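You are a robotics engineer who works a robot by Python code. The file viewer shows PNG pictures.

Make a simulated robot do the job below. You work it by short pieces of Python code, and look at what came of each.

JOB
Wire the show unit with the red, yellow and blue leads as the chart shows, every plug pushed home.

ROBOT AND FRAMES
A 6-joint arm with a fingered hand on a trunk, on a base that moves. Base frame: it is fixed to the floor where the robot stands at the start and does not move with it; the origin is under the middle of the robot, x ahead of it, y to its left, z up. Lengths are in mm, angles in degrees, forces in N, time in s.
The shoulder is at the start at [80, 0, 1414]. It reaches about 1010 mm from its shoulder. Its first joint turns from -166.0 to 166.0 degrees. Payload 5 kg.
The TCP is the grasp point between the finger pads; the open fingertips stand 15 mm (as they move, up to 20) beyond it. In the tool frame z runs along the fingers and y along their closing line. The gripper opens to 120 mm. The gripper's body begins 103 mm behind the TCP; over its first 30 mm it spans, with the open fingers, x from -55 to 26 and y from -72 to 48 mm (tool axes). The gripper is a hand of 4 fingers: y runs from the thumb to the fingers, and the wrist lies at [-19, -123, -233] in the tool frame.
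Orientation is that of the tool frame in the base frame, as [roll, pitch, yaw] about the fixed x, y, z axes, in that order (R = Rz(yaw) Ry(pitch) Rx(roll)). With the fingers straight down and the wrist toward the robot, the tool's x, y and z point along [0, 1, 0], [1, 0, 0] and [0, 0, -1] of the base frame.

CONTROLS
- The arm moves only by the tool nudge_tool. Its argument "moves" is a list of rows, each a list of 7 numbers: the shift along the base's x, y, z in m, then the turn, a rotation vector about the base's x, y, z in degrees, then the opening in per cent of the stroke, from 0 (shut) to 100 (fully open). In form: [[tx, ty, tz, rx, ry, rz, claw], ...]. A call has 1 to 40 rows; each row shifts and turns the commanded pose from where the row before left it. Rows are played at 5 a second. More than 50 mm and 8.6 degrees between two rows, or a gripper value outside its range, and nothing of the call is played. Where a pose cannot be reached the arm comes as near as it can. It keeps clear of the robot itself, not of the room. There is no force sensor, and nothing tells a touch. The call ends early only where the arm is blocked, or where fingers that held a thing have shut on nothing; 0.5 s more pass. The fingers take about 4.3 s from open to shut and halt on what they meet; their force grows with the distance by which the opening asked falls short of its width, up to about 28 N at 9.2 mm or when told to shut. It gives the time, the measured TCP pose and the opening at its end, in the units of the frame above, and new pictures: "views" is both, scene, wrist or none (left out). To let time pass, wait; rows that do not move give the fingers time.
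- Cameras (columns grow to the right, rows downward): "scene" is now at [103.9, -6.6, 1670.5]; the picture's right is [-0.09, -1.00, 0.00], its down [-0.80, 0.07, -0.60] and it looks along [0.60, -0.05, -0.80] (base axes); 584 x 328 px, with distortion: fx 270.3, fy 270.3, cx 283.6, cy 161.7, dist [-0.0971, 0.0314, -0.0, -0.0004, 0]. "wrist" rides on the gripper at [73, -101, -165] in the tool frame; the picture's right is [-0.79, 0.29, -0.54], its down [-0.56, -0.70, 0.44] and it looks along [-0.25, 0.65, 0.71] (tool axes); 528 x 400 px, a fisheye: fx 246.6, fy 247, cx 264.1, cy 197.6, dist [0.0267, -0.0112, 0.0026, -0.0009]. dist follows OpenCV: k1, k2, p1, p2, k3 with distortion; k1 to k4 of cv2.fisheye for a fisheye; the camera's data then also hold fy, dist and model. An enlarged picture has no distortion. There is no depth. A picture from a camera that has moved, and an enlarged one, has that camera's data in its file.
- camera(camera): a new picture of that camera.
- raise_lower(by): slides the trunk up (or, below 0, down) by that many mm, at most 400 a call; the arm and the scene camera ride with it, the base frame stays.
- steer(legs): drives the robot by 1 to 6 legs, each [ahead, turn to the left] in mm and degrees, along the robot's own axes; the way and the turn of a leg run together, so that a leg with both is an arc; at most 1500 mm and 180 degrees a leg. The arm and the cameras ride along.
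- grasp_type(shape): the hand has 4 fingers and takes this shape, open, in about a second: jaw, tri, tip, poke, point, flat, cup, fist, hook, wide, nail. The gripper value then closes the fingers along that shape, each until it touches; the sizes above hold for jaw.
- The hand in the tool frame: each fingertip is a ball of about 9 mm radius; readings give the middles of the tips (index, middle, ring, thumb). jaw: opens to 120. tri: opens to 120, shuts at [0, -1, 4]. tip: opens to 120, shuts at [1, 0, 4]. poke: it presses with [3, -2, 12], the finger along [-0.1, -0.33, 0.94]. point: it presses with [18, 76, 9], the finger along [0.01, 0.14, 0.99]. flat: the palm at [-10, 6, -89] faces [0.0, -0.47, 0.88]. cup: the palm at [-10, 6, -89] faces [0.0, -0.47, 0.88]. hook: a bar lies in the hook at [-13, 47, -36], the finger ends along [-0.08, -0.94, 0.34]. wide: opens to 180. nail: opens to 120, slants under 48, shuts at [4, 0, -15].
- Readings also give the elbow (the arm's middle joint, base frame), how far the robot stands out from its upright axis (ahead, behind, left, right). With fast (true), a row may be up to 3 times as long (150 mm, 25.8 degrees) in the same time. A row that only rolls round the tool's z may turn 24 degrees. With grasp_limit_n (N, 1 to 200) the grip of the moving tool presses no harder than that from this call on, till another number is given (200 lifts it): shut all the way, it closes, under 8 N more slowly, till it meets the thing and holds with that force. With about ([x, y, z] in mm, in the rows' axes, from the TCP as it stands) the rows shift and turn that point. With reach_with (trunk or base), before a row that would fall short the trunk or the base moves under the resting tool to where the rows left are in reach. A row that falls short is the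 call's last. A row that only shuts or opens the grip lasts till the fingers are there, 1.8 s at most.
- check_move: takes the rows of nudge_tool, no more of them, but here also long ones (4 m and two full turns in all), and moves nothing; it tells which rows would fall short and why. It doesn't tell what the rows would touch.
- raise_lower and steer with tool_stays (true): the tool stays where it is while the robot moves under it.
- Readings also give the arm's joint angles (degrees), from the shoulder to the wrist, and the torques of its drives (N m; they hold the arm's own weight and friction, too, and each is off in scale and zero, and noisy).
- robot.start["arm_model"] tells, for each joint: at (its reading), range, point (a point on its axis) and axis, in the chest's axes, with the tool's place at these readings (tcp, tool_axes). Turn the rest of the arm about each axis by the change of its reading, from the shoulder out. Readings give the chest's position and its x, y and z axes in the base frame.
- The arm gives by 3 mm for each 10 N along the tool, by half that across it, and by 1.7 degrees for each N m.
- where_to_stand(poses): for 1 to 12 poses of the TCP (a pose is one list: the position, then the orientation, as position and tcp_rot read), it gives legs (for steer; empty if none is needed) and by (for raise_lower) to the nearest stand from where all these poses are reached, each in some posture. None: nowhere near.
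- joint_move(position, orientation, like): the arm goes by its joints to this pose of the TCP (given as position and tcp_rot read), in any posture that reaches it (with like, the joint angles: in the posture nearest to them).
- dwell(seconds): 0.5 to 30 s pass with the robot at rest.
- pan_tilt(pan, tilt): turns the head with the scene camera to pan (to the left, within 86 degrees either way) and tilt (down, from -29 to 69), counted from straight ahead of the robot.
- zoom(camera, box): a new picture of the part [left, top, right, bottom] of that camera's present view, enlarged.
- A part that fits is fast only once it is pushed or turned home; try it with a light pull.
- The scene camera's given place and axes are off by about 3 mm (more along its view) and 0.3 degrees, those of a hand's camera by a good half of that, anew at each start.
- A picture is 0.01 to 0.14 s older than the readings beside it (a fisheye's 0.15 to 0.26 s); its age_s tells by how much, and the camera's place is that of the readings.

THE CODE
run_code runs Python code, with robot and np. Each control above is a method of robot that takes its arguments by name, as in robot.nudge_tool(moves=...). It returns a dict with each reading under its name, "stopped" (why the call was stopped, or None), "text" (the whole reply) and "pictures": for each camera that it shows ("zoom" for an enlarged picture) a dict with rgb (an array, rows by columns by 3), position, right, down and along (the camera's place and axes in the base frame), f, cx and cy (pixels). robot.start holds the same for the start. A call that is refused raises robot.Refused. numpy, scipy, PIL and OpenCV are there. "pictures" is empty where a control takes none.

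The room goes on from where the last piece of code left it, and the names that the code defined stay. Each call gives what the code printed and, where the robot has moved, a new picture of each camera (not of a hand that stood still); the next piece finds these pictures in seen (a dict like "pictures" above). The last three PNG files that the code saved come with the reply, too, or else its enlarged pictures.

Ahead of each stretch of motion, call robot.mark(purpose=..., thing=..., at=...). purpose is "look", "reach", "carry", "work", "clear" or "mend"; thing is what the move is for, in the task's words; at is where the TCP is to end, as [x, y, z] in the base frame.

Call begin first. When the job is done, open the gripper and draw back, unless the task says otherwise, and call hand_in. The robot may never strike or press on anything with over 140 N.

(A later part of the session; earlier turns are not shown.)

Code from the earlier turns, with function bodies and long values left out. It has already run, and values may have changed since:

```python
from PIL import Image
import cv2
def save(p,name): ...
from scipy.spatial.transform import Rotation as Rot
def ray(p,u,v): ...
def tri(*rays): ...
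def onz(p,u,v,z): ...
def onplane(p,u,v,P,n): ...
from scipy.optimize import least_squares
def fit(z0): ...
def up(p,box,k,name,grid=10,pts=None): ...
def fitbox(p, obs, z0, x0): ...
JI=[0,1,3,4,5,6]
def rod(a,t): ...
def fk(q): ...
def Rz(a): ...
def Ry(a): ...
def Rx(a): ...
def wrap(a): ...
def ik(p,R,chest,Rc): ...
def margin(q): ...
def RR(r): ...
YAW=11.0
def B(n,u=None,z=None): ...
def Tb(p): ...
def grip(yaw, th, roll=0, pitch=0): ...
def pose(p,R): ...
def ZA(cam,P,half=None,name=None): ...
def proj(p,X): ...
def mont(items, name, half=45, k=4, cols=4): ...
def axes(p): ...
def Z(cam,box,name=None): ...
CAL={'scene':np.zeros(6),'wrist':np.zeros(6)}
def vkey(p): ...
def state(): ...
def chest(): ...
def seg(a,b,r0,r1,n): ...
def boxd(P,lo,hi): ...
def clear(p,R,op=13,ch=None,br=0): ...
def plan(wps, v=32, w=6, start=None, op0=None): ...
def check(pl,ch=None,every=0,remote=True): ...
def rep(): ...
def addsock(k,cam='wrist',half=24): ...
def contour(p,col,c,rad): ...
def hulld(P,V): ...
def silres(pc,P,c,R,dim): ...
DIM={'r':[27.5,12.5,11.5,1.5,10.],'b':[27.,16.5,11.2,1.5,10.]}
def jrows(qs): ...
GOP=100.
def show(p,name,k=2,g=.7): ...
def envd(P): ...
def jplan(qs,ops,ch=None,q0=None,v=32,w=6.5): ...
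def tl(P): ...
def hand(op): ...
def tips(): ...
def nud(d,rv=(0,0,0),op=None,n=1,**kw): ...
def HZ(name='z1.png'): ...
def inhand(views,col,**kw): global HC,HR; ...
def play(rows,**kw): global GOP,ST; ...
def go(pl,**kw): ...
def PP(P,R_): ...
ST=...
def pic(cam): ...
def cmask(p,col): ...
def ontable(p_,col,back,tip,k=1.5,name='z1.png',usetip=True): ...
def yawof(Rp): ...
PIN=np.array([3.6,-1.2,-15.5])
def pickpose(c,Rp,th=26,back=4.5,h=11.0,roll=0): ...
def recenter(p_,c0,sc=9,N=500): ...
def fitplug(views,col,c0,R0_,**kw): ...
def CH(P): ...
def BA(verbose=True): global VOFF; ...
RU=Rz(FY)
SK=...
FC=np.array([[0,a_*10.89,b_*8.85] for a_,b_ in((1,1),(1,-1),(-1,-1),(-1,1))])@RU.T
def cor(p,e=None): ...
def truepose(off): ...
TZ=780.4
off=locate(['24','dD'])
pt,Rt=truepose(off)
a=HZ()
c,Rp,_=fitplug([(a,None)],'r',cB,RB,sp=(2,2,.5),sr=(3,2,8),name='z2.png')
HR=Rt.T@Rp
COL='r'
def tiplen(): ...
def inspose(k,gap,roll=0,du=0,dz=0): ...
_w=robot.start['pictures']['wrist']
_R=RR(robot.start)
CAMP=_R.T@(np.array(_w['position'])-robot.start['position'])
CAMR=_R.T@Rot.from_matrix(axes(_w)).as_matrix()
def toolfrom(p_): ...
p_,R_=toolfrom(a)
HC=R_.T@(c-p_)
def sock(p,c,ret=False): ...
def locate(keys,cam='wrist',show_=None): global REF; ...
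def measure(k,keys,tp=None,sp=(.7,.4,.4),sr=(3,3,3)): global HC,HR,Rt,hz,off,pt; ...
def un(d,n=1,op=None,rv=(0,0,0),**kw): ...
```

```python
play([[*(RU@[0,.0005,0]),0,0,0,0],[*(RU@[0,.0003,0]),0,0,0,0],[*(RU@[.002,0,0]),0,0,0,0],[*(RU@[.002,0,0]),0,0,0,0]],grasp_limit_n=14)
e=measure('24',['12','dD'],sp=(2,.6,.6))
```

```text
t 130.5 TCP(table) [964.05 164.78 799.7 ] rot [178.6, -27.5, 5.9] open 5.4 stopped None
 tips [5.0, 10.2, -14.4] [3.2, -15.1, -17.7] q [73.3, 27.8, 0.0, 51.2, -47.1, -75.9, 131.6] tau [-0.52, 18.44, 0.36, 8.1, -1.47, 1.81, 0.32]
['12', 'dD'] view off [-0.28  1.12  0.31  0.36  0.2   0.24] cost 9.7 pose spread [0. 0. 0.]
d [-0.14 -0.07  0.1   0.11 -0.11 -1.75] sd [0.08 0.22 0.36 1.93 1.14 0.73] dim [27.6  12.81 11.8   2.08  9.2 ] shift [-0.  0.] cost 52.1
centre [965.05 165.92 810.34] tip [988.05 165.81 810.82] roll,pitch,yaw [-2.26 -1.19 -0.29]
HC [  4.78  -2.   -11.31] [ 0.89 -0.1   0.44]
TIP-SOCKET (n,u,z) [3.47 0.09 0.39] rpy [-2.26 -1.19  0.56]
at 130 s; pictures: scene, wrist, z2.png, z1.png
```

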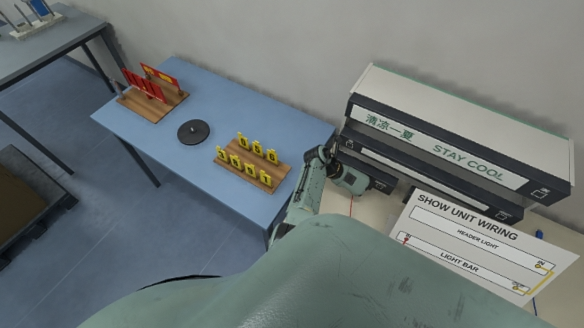

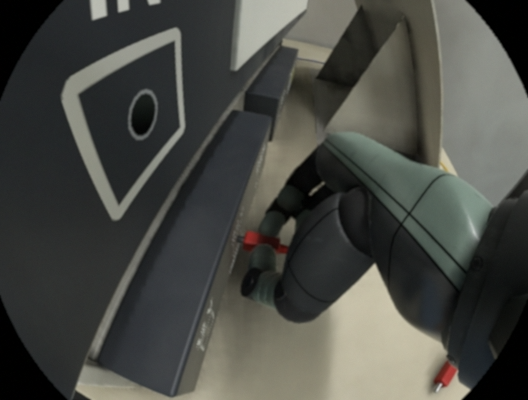

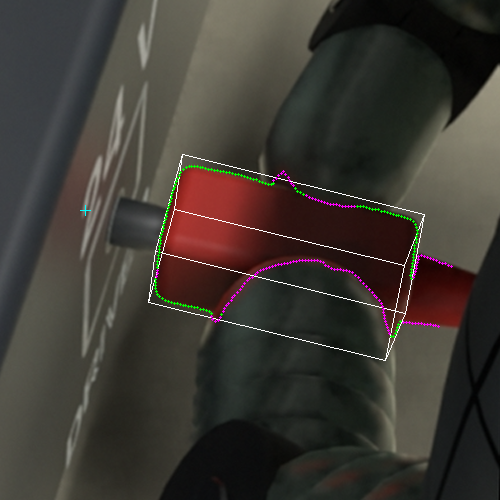

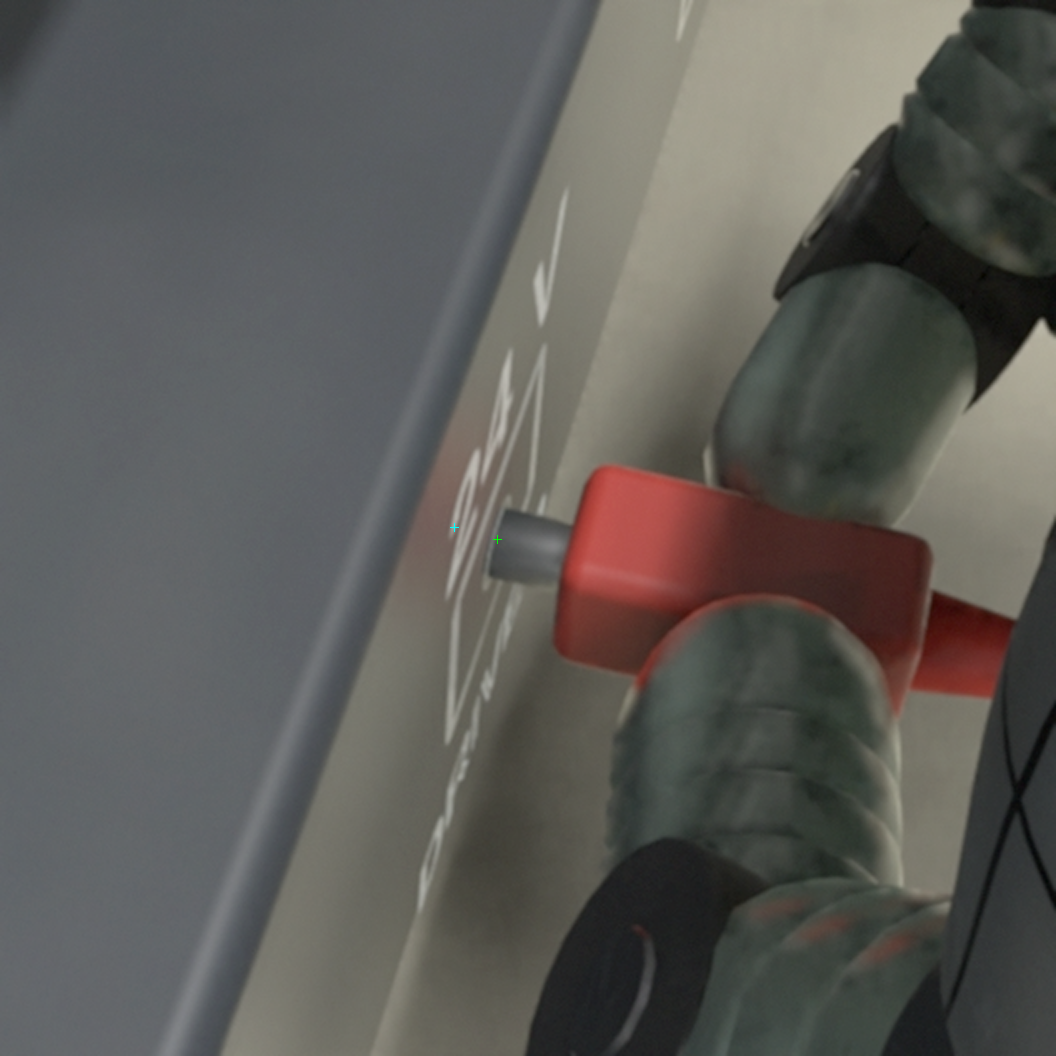

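```python
def force(tau0,tau=None):
    q=np.array(ST['joint angles']);a0,b0,_=fk(q);a0=a0+b0@PIN;J=[]
    for i in JI:
        qq=q.copy();qq[i]+=.1;a,b,_=fk(qq);J.append(chest()[1]@(a+b@PIN-a0)/np.radians(.1)/1000)
    W=1/np.array([.6,.8,.6,.15,.15,.15]);d=(np.array(ST['joint torques'] if tau is None else tau)-tau0)[JI]
    return np.linalg.lstsq(np.array(J)*W[:,None],d*W,rcond=None)[0]@RU
tau0=np.array([0.5,15.06,0.6,6.6,-1.16,-0.1,0.06]);print(force(tau0))
def camgap(): return ((SK['24']-(pt+Rt@np.array([75.5,-107.5,-172])))@RU)[0]
print(camgap())
un((3,0,-.2),2);print('F',force(tau0))
e=measure('24',['12','dD'],sp=(2,.6,.6));print(camgap())
```

```text
[ 8.4   1.17 -1.69]
21.35546237174514
t 131.1 TCP(table) [967.5  165.23 798.  ] rot [178.6, -27.5, 5.9] open 5.5 stopped None
 tips [5.3, 10.9, -14.0] [2.0, -15.5, -17.3] q [73.4, 28.2, 0.0, 50.4, -47.1, -75.6, 131.9] tau [0.32, 19.41, 0.35, 8.3, -1.6, 2.17, 0.3]
F [11.01  0.18 -2.9 ]
['12', 'dD'] view off [-0.79  2.24  1.65  0.29  0.17  0.14] cost 15.1 pose spread [0. 0. 0.]
d [-0.68  0.05  0.18  1.09 -3.07  1.11] sd [0.07 0.24 0.38 2.02 0.97 0.65] dim [27.6  12.81 11.8   2.08  9.2 ] shift [-0.  0.] cost 51.3
centre [966.01 165.77 809.79] tip [988.94 166.14 811.48] roll,pitch,yaw [-1.1  -4.22  0.92]
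HC [  4.24  -1.98 -11.77] [ 0.91 -0.12  0.39]
TIP-SOCKET (n,u,z) [4.35 0.44 1.05] rpy [-1.1  -4.22  1.78]
19.730971437251167
at 131 s; pictures: scene, wrist, z2.png, z1.png
```

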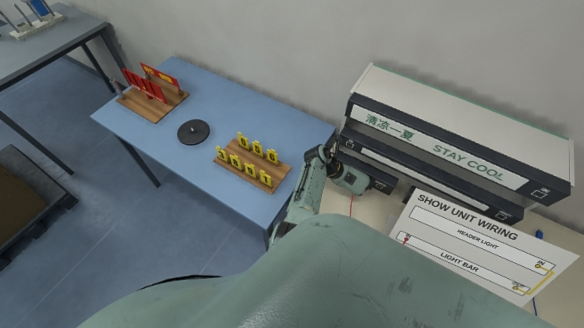

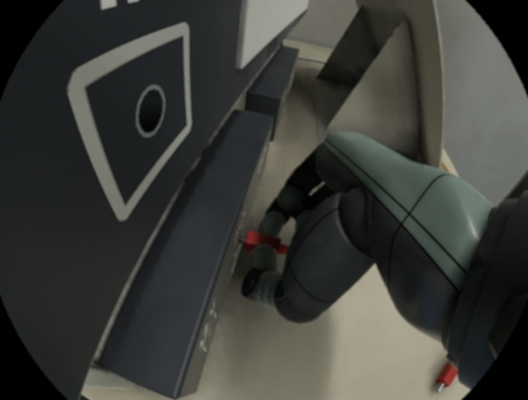

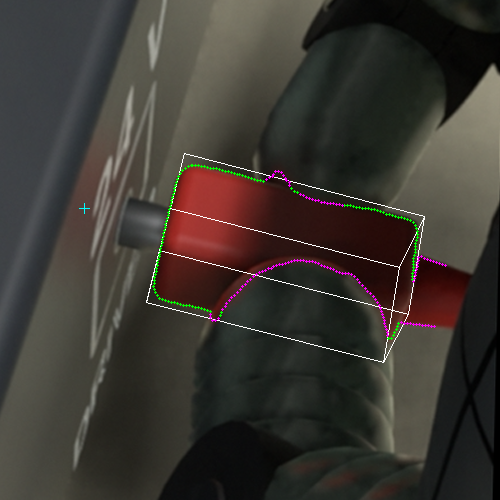

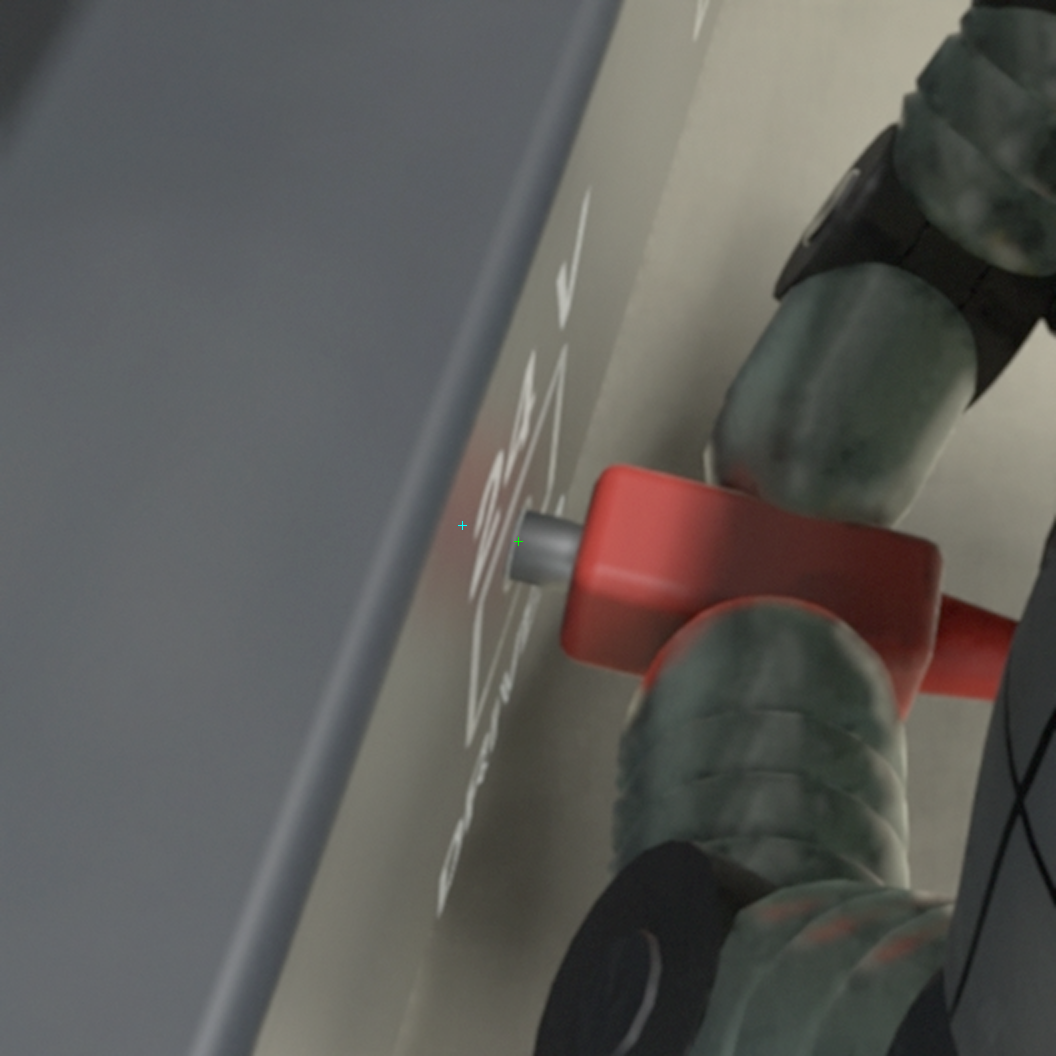

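```python
def ab(): return (state()[1]@PIN).tolist()
play([[*(RU@[0,0,.0006]),*(RU@[0,-1.2,0]),0],[*(RU@[.0015,.0002,.0004]),*(RU@[0,-1.2,0]),0],[*(RU@[.002,0,0]),0,0,0,0]],grasp_limit_n=20,about=ab());print('F',force(tau0))
e=measure('24',['12','dD'],sp=(2,.6,.6));print(camgap())
```

```text
t 132.0 TCP(table) [968.82 164.16 799.9 ] rot [178.7, -29.6, 5.7] open 5.2 stopped None
 tips [7.0, 10.4, -13.9] [0.8, -14.8, -16.4] q [73.2, 27.7, 0.0, 50.7, -48.3, -74.6, 133.9] tau [-0.53, 21.15, 0.61, 9.25, -1.85, 3.04, 0.56]
F [14.6   1.1  -2.64]
['12', 'dD'] view off [-1.71  1.72  1.83  0.42  0.1   0.25] cost 14.0 pose spread [0. 0. 0.]
d [-1.13 -0.23  0.35  0.38  1.45  4.15] sd [0.08 0.25 0.37 2.07 0.98 0.67] dim [27.6  12.81 11.8   2.08  9.2 ] shift [-0.  0.] cost 55.4
centre [967.03 165.3  811.22] tip [989.87 167.25 813.15] roll,pitch,yaw [-1.51 -4.83  4.87]
HC [  3.38  -1.61 -12.52] [ 0.89 -0.19  0.41]
TIP-SOCKET (n,u,z) [5.27 1.56 2.72] rpy [-1.51 -4.83  5.73]
23.634480408636836
at 132 s; pictures: scene, wrist, z2.png, z1.png
```

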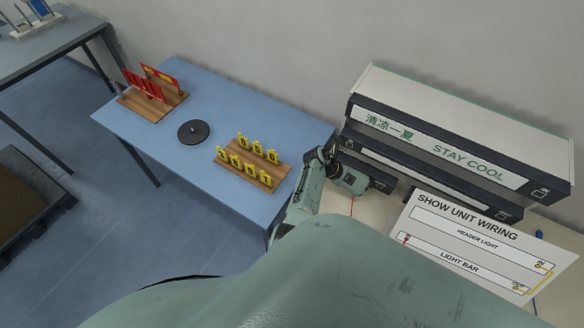

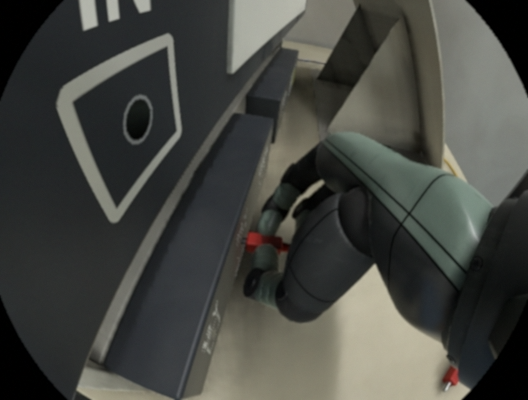

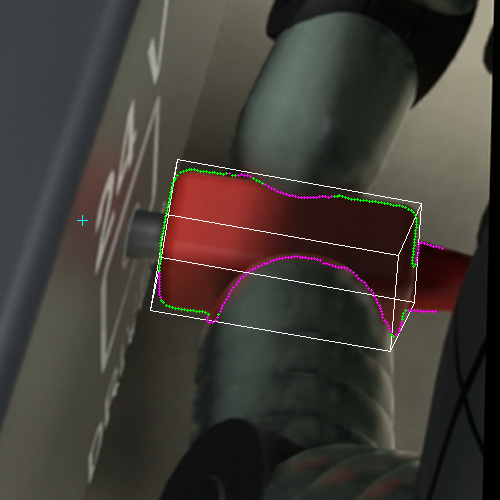

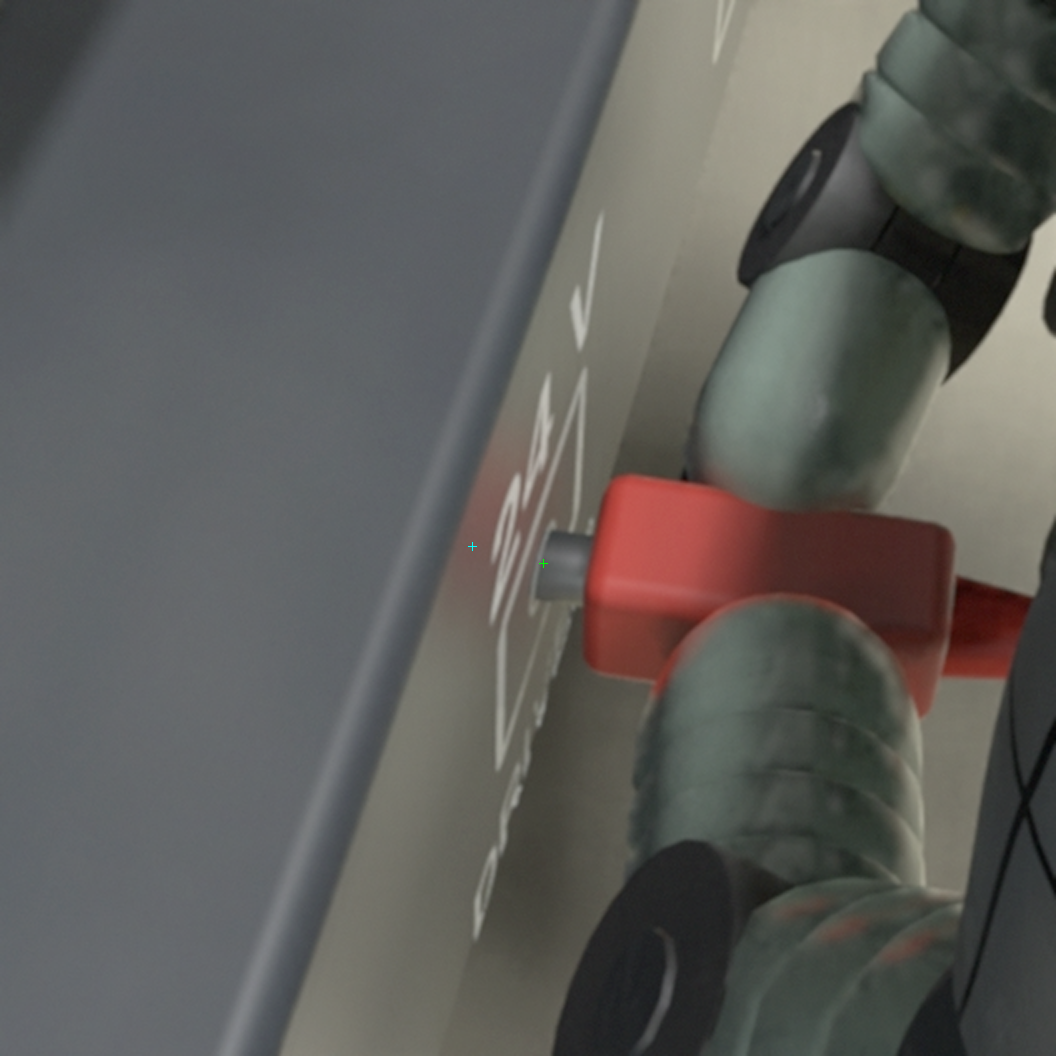

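```python
un((0,1.8,0),2);print('F',force(tau0))
e=measure('24',['12','dD'],sp=(2,.6,.6));print(camgap())
```

```text
t 132.5 TCP(table) [969.   164.53 799.5 ] rot [178.5, -29.6, 5.5] open 5.2 stopped None
 tips [7.3, 11.0, -14.5] [0.8, -14.8, -16.4] q [73.1, 27.8, 0.0, 50.4, -48.4, -74.5, 134.2] tau [-2.29, 21.46, 0.76, 8.8, -1.57, 3.35, 0.36]
F [14.41  3.48 -2.83]
['12', 'dD'] view off [-2.2   1.88  1.86  0.47  0.14  0.24] cost 17.3 pose spread [0. 0. 0.]
d [-0.17 -0.07  0.14  0.42 -0.36 -1.22] sd [0.08 0.25 0.38 2.12 0.96 0.66] dim [27.6  12.81 11.8   2.08  9.2 ] shift [-0.  0.] cost 53.8
centre [967.39 165.69 810.8 ] tip [990.25 167.11 812.9 ] roll,pitch,yaw [-1.05 -5.24  3.56]
HC [  3.3  -1.5 -12.7] [ 0.9  -0.17  0.4 ]
TIP-SOCKET (n,u,z) [5.65 1.43 2.47] rpy [-1.05 -5.24  4.42]
22.989396405315293
at 133 s; pictures: scene, wrist, z2.png, z1.png
```

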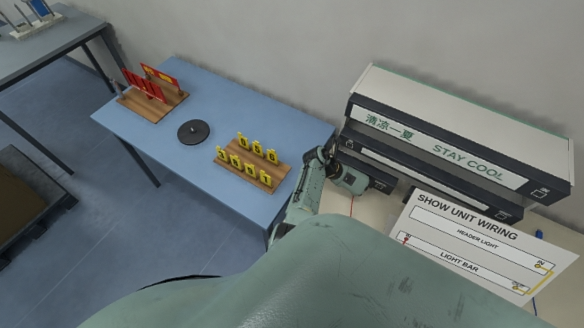

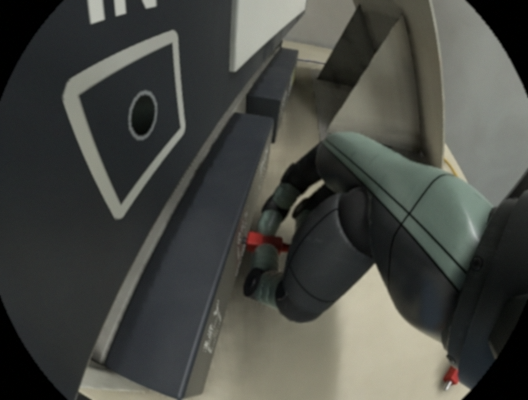

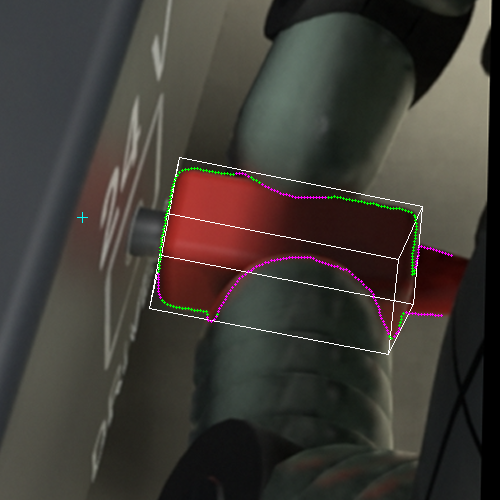

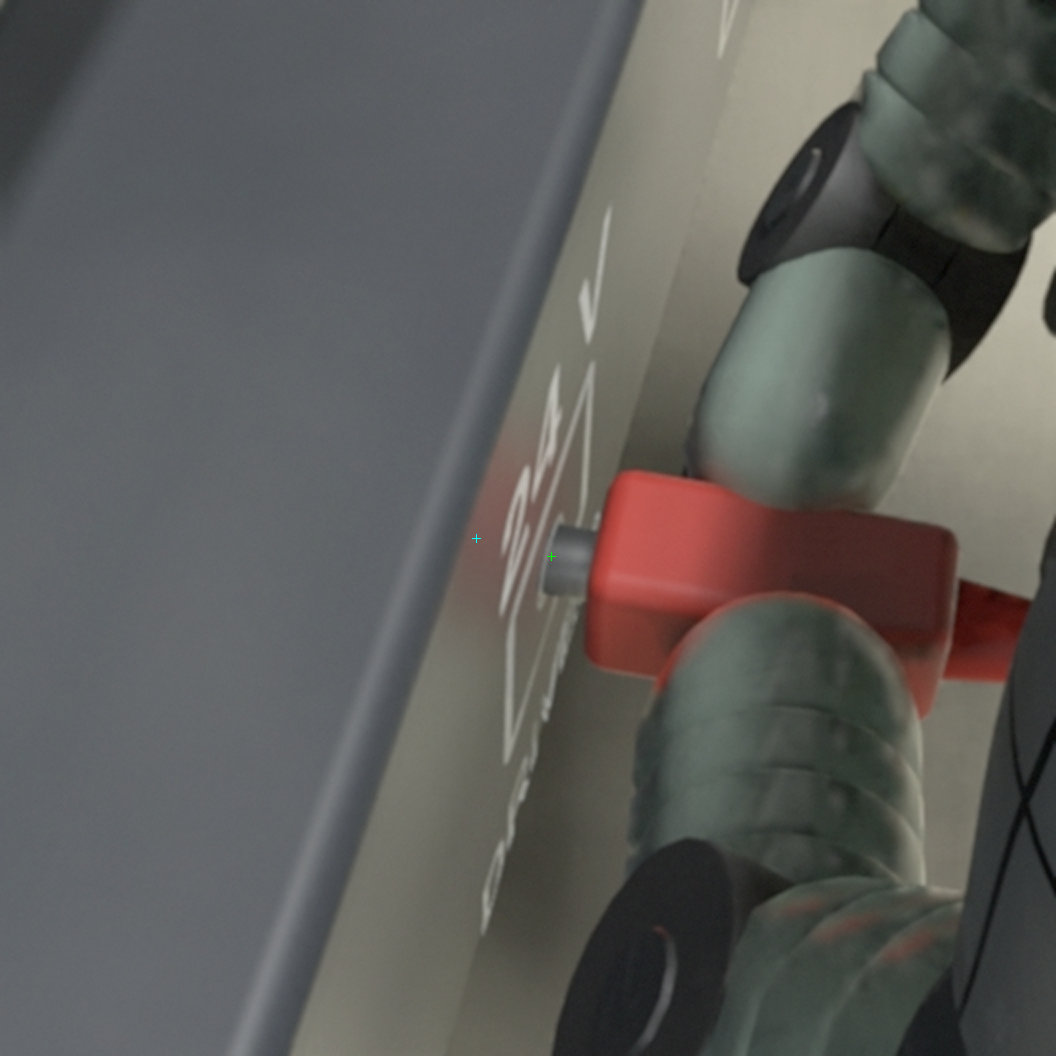

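```python
un((3,0,0),2);print('F',force(tau0))
e=measure('24',['12','dD'],sp=(2,.6,.6));print(camgap())
```

```text
t 133.5 TCP(table) [971.58 164.74 799.3 ] rot [178.8, -29.9, 5.6] open 4.7 stopped None
 tips [7.3, 11.0, -14.5] [1.8, -14.2, -17.3] q [73.2, 28.3, 0.0, 49.5, -48.5, -73.8, 134.5] tau [-0.83, 21.88, 0.63, 9.29, -1.78, 3.44, 0.43]
F [16.38  1.69 -3.65]
['12', 'dD'] view off [-2.95  1.5   0.43  0.44  0.38  0.39] cost 10.0 pose spread [0. 0. 0.]
d [ 0.36  0.16  0.45 -1.28 -2.85 -0.01] sd [0.09 0.26 0.39 2.26 1.22 0.82] dim [27.6  12.81 11.8   2.08  9.2 ] shift [-0.  0.] cost 69.2
centre [971.28 166.61 811.37] tip [994.   168.03 814.64] roll,pitch,yaw [-2.2  -8.18  3.6 ]
HC [  3.78  -1.71 -12.99] [ 0.92 -0.17  0.36]
TIP-SOCKET (n,u,z) [9.38 2.41 4.21] rpy [-2.2  -8.18  4.45]
19.622546868602324
at 133 s; pictures: scene, wrist, z2.png, z1.png
```

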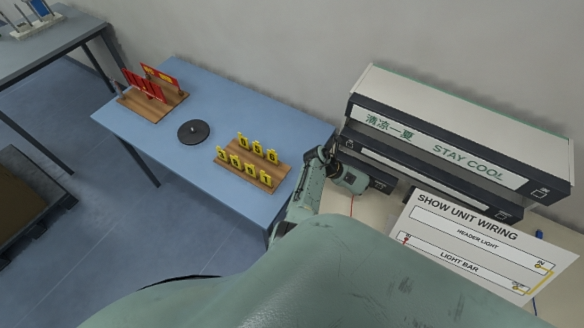

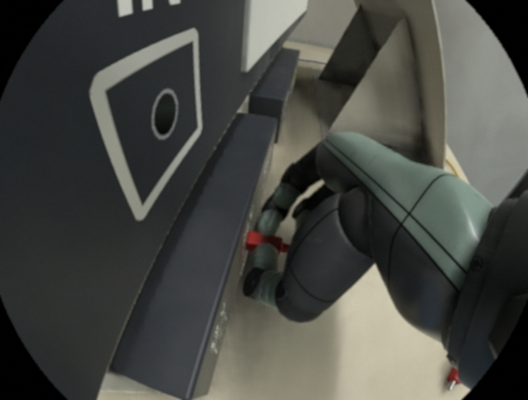

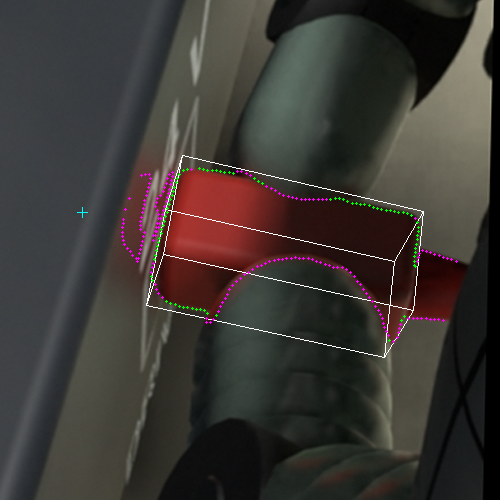

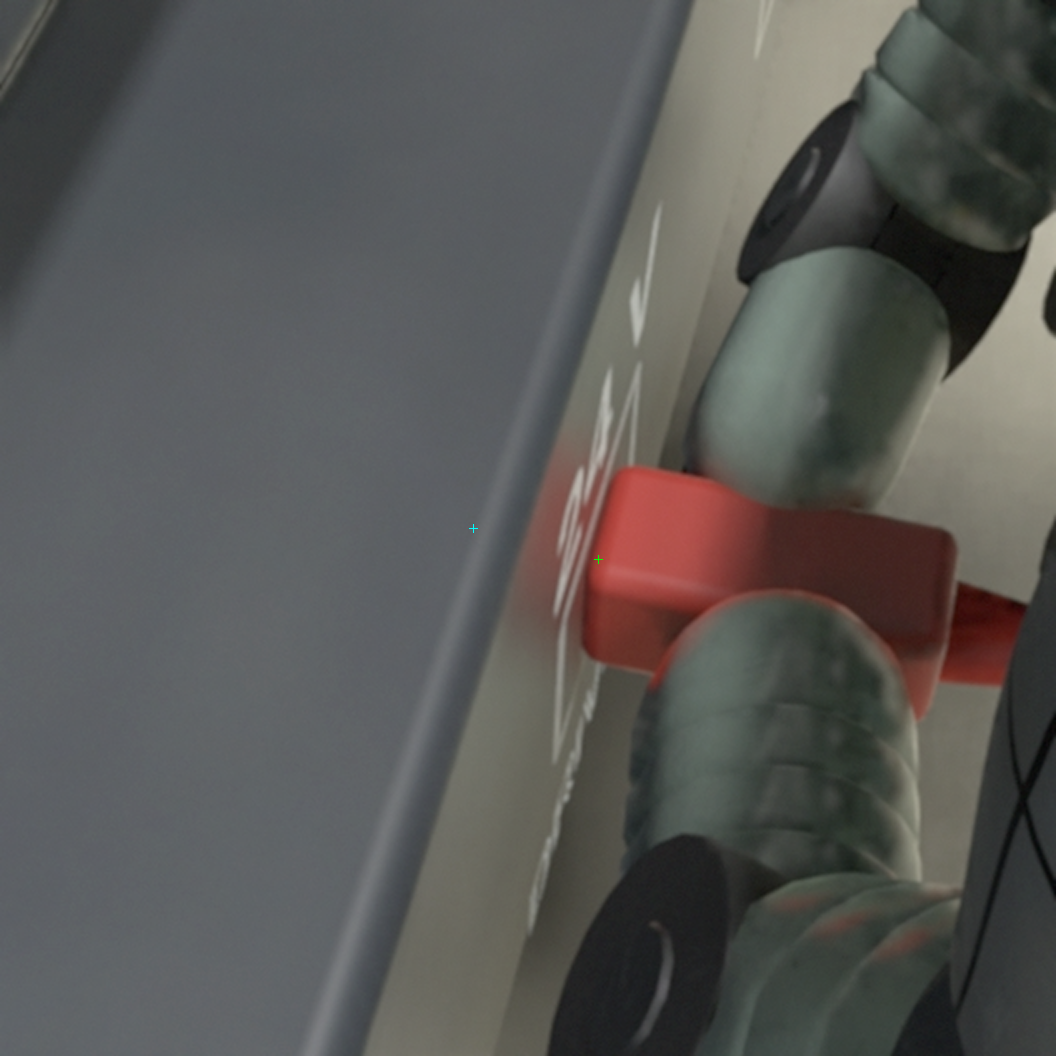

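```python
def rowsU(L,**kw): return play([[*(RU@np.array(d[:3],float)/1000),0,0,0,GOP if len(d)<4 else d[3]] for d in L],**kw)
rowsU([(1,0,0),(0,0,0),(-3,-.4,.4),(-3,-.4,.4),(-2,0,0)]);print('F',force(tau0))
def seated(k,keys,name='z1.png',roll=0):
    global off
    off=locate(keys);z=ZA('wrist',SK[k]-RU[:,0]*12,42);z['off']=off
    c,Rp,_=fitplug([(z,None)],COL,SK[k]-RU[:,0]*(DIM[COL][0]/2+.3),RU@Rx(roll),sp=(3,.3,.3),sr=(8,1,1),name='z2.png')
    print('gap body-face',-((c-SK[k])@RU)[0]-DIM[COL][0]/2);show(z,name,2)
seated('24',['12','dD'])
```

```text
t 134.7 TCP(table) [972.03 165.98 799.9 ] rot [178.9, -30.0, 5.7] open 4.0 stopped None
 tips [7.3, 11.0, -14.5] [3.5, -15.0, -15.8] q [73.1, 27.4, 0.0, 51.3, -48.3, -74.1, 133.9] tau [-0.79, 17.48, 0.78, 7.92, -1.48, 0.41, 0.2]
F [0.84 1.76 2.88]
['12', 'dD'] view off [-2.25  1.39  1.49  0.55  0.09  0.23] cost 15.3 pose spread [0. 0. 0.]
d [ 0.91  0.33  0.01 -2.84 -0.42 -0.87] sd [0.09 0.17 0.24 2.77 0.78 0.55] dim [27.6  12.81 11.8   2.08  9.2 ] shift [ 0.   -0.01] cost 73.2
centre [971.39 166.29 810.43] tip [994.38 165.6  810.61] roll,pitch,yaw [-2.83 -0.44 -1.72]
gap body-face -0.6129319591682574
at 135 s; pictures: scene, wrist, z2.png, z1.png
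```

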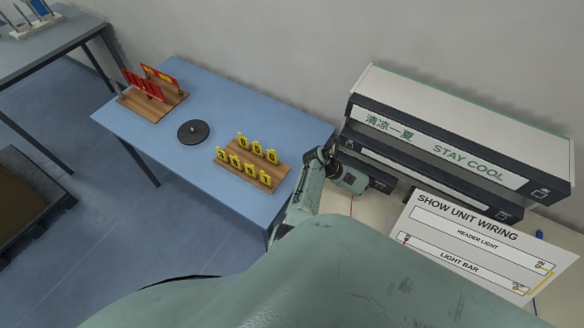

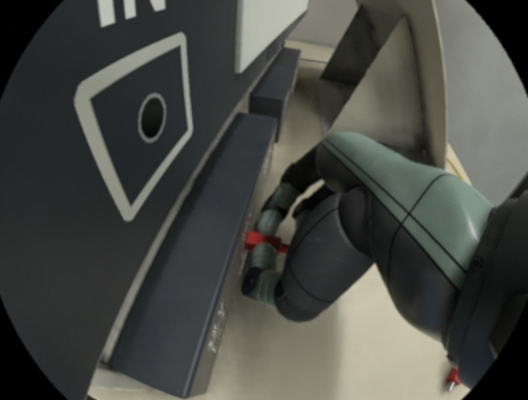

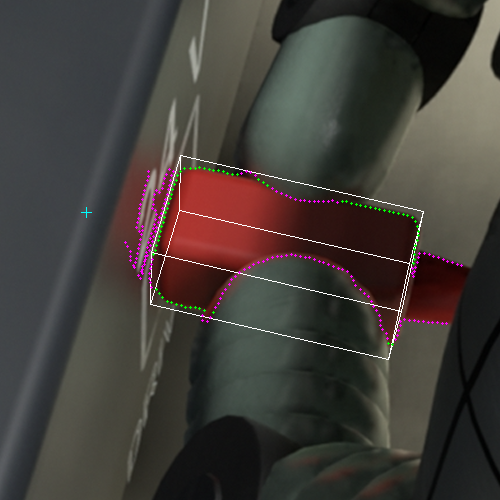

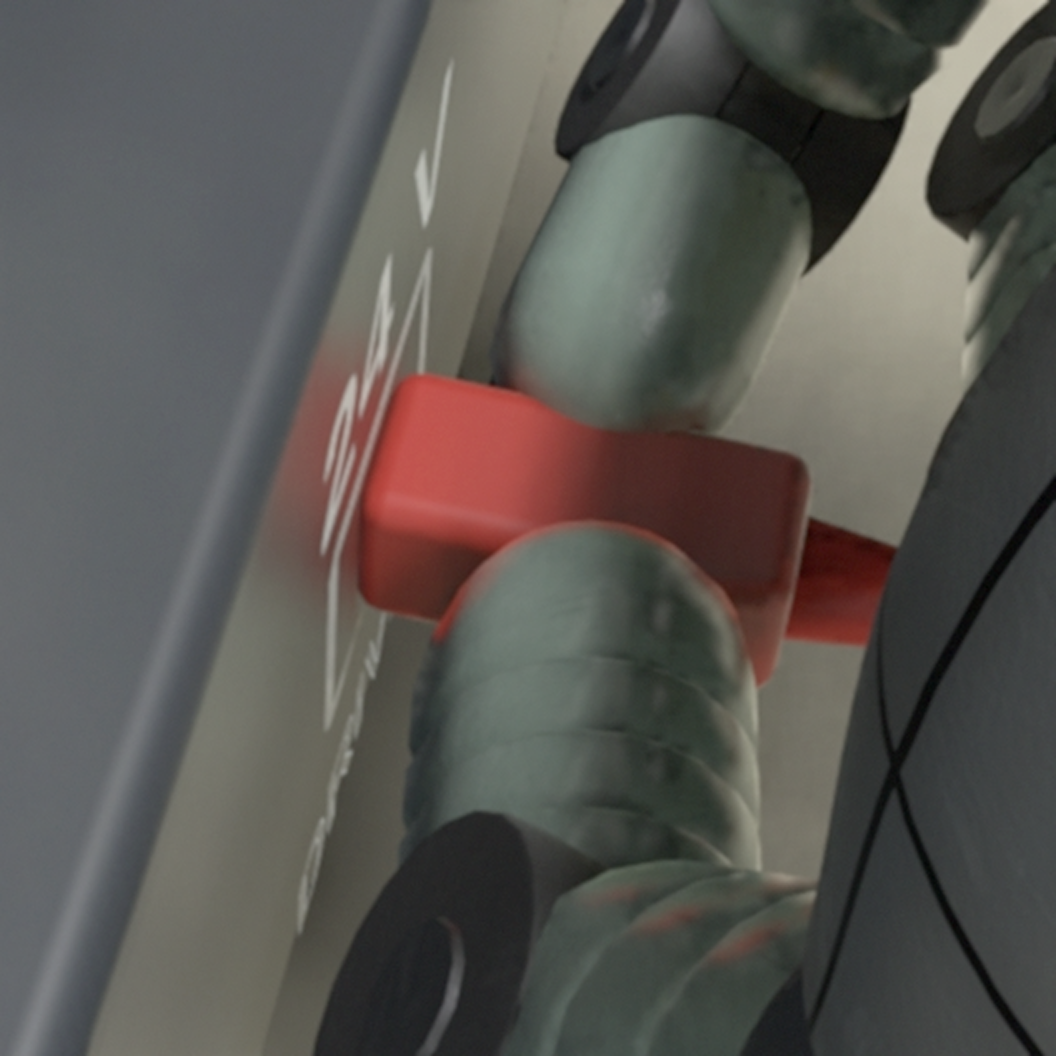

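```python
rowsU([(-1.8,-.5,-.8)]);print('F',force(tau0))
seated('24',['12','dD'])
```

```text
t 135.2 TCP(table) [971.73 166.03 799.7 ] rot [178.9, -30.0, 5.8] open 4.0 stopped None
 tips [7.3, 11.0, -14.5] [4.0, -15.2, -15.6] q [73.1, 27.3, 0.0, 51.4, -48.3, -74.1, 133.9] tau [-0.61, 15.87, 0.53, 6.89, -1.19, 0.14, 0.06]
F [-0.05  1.43  1.12]
['12', 'dD'] view off [-1.01  2.05  1.68  0.53  0.26  0.27] cost 15.2 pose spread [0. 0. 0.]
d [ 1.51  0.22 -0.11 -0.73 -0.45 -0.79] sd [0.09 0.17 0.25 3.3  0.77 0.56] dim [27.6  12.81 11.8   2.08  9.2 ] shift [ 0.   -0.01] cost 74.9
centre [971.99 166.17 810.32] tip [994.98 165.51 810.5 ] roll,pitch,yaw [-0.73 -0.46 -1.65]
gap body-face -1.2115691213841497
at 135 s; pictures: scene, wrist, z2.png, z1.png
```

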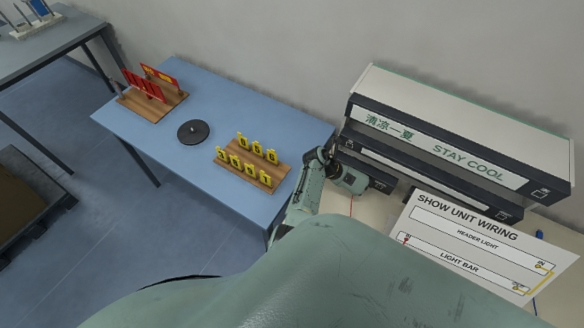

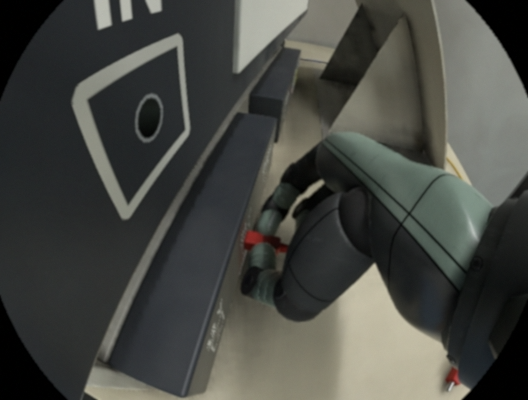

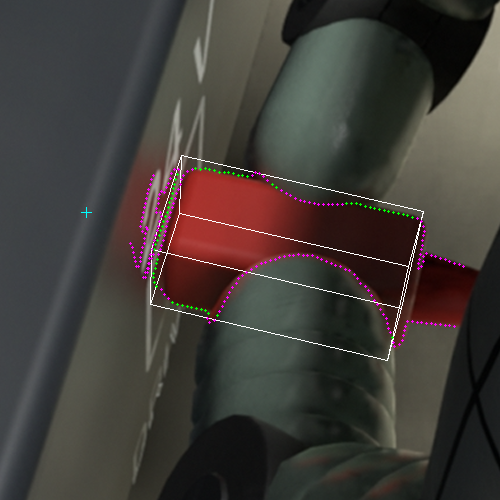

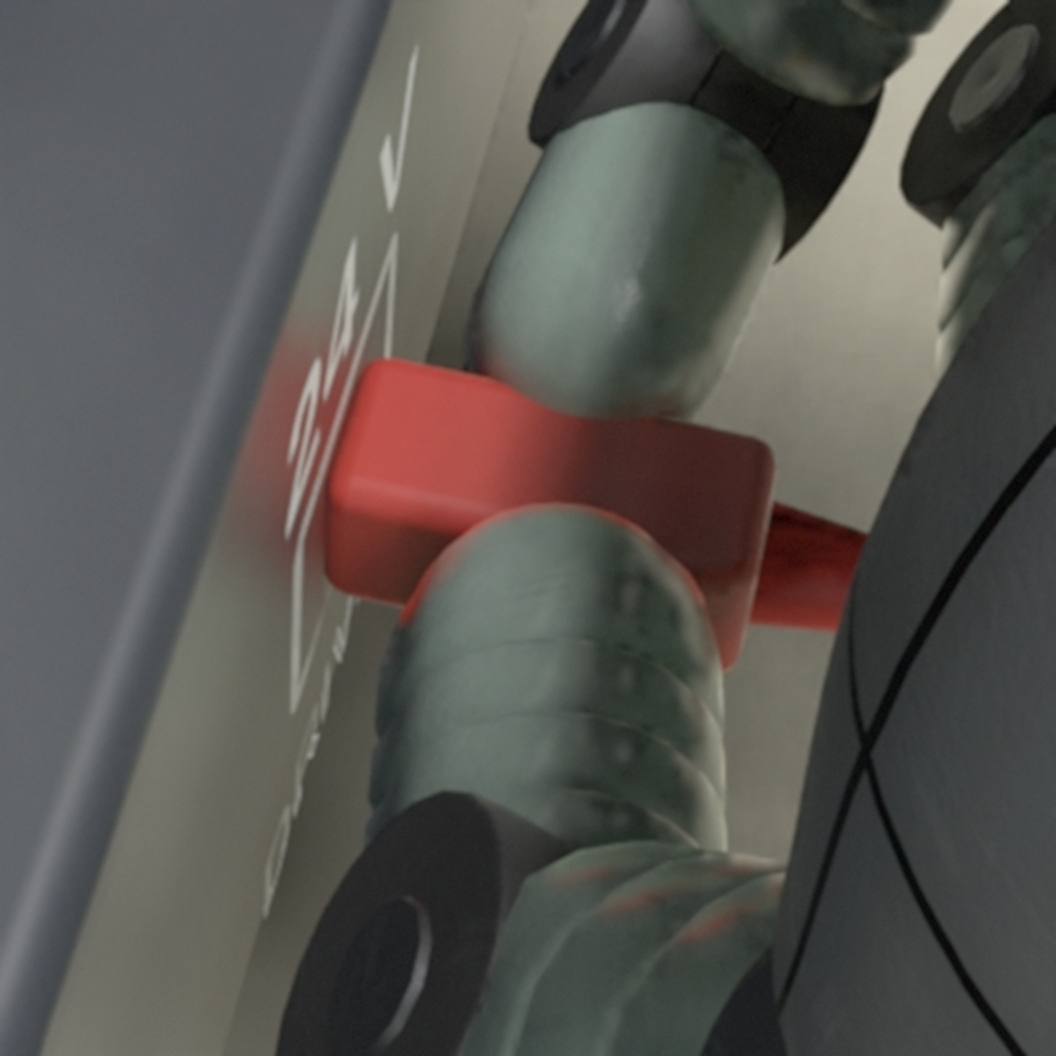

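```python
rowsU([(-2.5,-.3,-.3)]);print('F',force(tau0))
z=ZA('wrist',SK['24']-RU[:,0]*12,42);show(z,'z1.png',1.5)
b=Z('wrist',[415,340,475,400]);show(b,'z2.png',1.5)
```

```text
t 135.7 TCP(table) [968.34 166.39 798.7 ] rot [178.9, -30.0, 5.9] open 3.6 stopped None
 tips [6.7, 10.5, -13.4] [5.0, -15.3, -16.5] q [73.1, 26.9, 0.0, 52.1, -48.2, -74.2, 133.7] tau [-0.04, 13.68, 0.65, 6.05, -0.96, -1.02, -0.01]
F [-5.29  0.78  2.13]
at 136 s; pictures: scene, wrist, z1.png, z2.png
```

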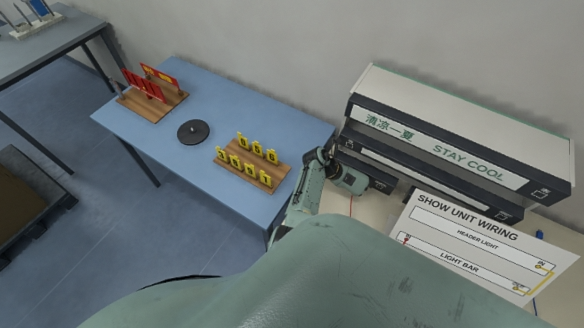

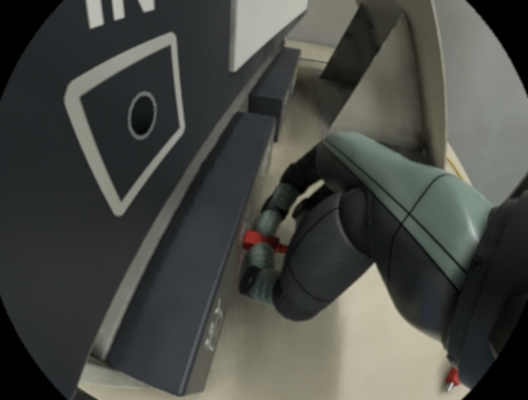

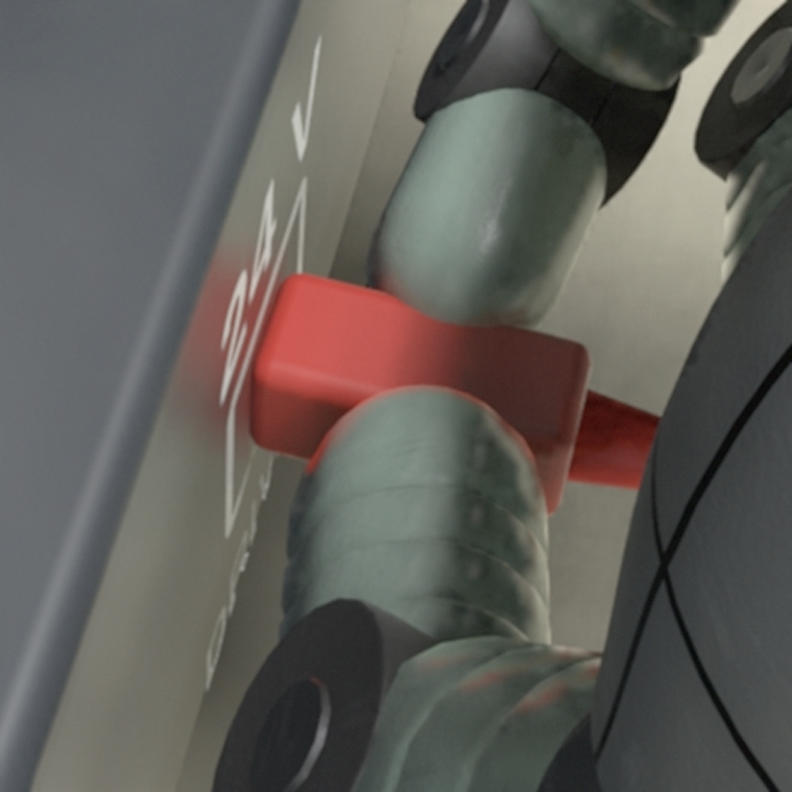

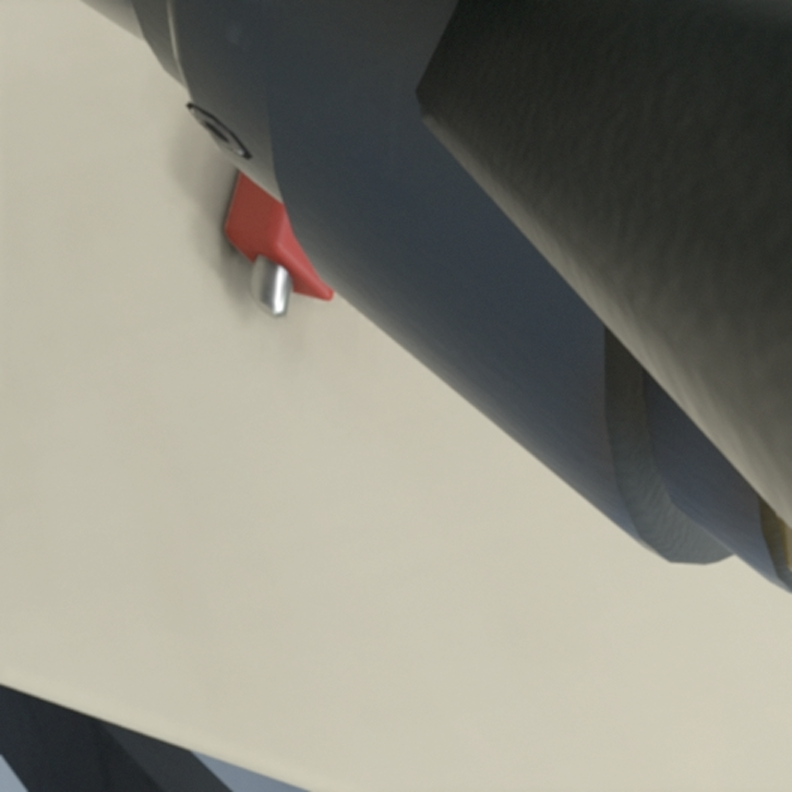

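```python
t_=onz(cor(b),277/1.5,312/1.5,TZ+6);f_=onz(cor(b),272/1.5,268/1.5,TZ+6);e1=onz(cor(b),225/1.5,232/1.5,TZ+1);e2=onz(cor(b),241/1.5,172/1.5,TZ+1)
print(Tb(t_),Tb(f_),np.degrees(np.arctan2(*Tb(e1-e2)[1::-1])))
ya=np.degrees(np.arctan2(*Tb(e1-e2)[1::-1]));RA=Rz(YAW+ya);cA=t_-RA[:,0]*23
PIN=np.array([3.6,-2.0,-15.5])
def pickpose(c,Rp,th=27,back=5,h=9.3,roll=0):
    G_=grip(yawof(Rp)-4,th,roll);P=c-Rp[:,0]*back;P[2]=TZ+h
    return P-G_@PIN,G_
pg,G=pickpose(cA,RA,th=24)
robot.mark(purpose='clear',thing='red plug in the 24 V socket',at=(state()[0]+B(-25,0,35)).tolist())
rowsU([(1.5,0,0,0),(0,0,0,20)])
p,R=state()
robot.mark(purpose='reach',thing='red lead, plug for the light bar IN',at=pg.tolist())
go(plan([(p+B(-15,0,25),R,20),(B(860,205,850),grip(ya/2,24),20),(pg+[0,0,45]-RA[:,0]*8,G,20)],v=26))
a=ZA('wrist',cA,45);show(a,'z1.png',1.5)
b=ZA('wrist',SK['24']-RU[:,0]*15,30);show(b,'z2.png',1.5)
```

```text
[785.68 272.31 786.4 ] [782.58 265.38 786.4 ] 49.24059817863945
t 137.4 TCP(table) [968.15 165.41 800.8 ] rot [178.9, -29.9, 5.9] open 24.8 stopped None
 tips [3.6, 23.1, -14.4] [3.8, -21.8, -15.4] q [73.2, 26.9, 0.0, 52.0, -48.3, -74.3, 133.7] tau [0.35, 15.89, 0.77, 6.49, -1.15, -0.1, 0.1]
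15 rows; joint margin 33.9 {'chart': (121.9, 'curl', 6), 'unit': (11.9, 'tips', 0), 'table': (31.4, 'tips', 0), 'blue': (75.1, 'thumb', 14), 'wall': (877.3, 'arm', 14), 'legs': (78.0, 'thumb', 14), 'floor': (811.8, 'tips', 0)}
t 140.8 TCP(table) [765.36 245.78 818.8 ] rot [179.8, -24.4, 56.2] open 24.2 stopped None
 tips [3.6, 23.1, -14.4] [3.8, -21.8, -15.4] q [69.1, -12.7, 0.0, 107.6, -28.0, -60.7, 79.7] tau [0.75, 5.0, 0.41, 7.88, -0.59, 1.29, 0.09]
at 141 s; pictures: scene, wrist, z1.png, z2.png
```

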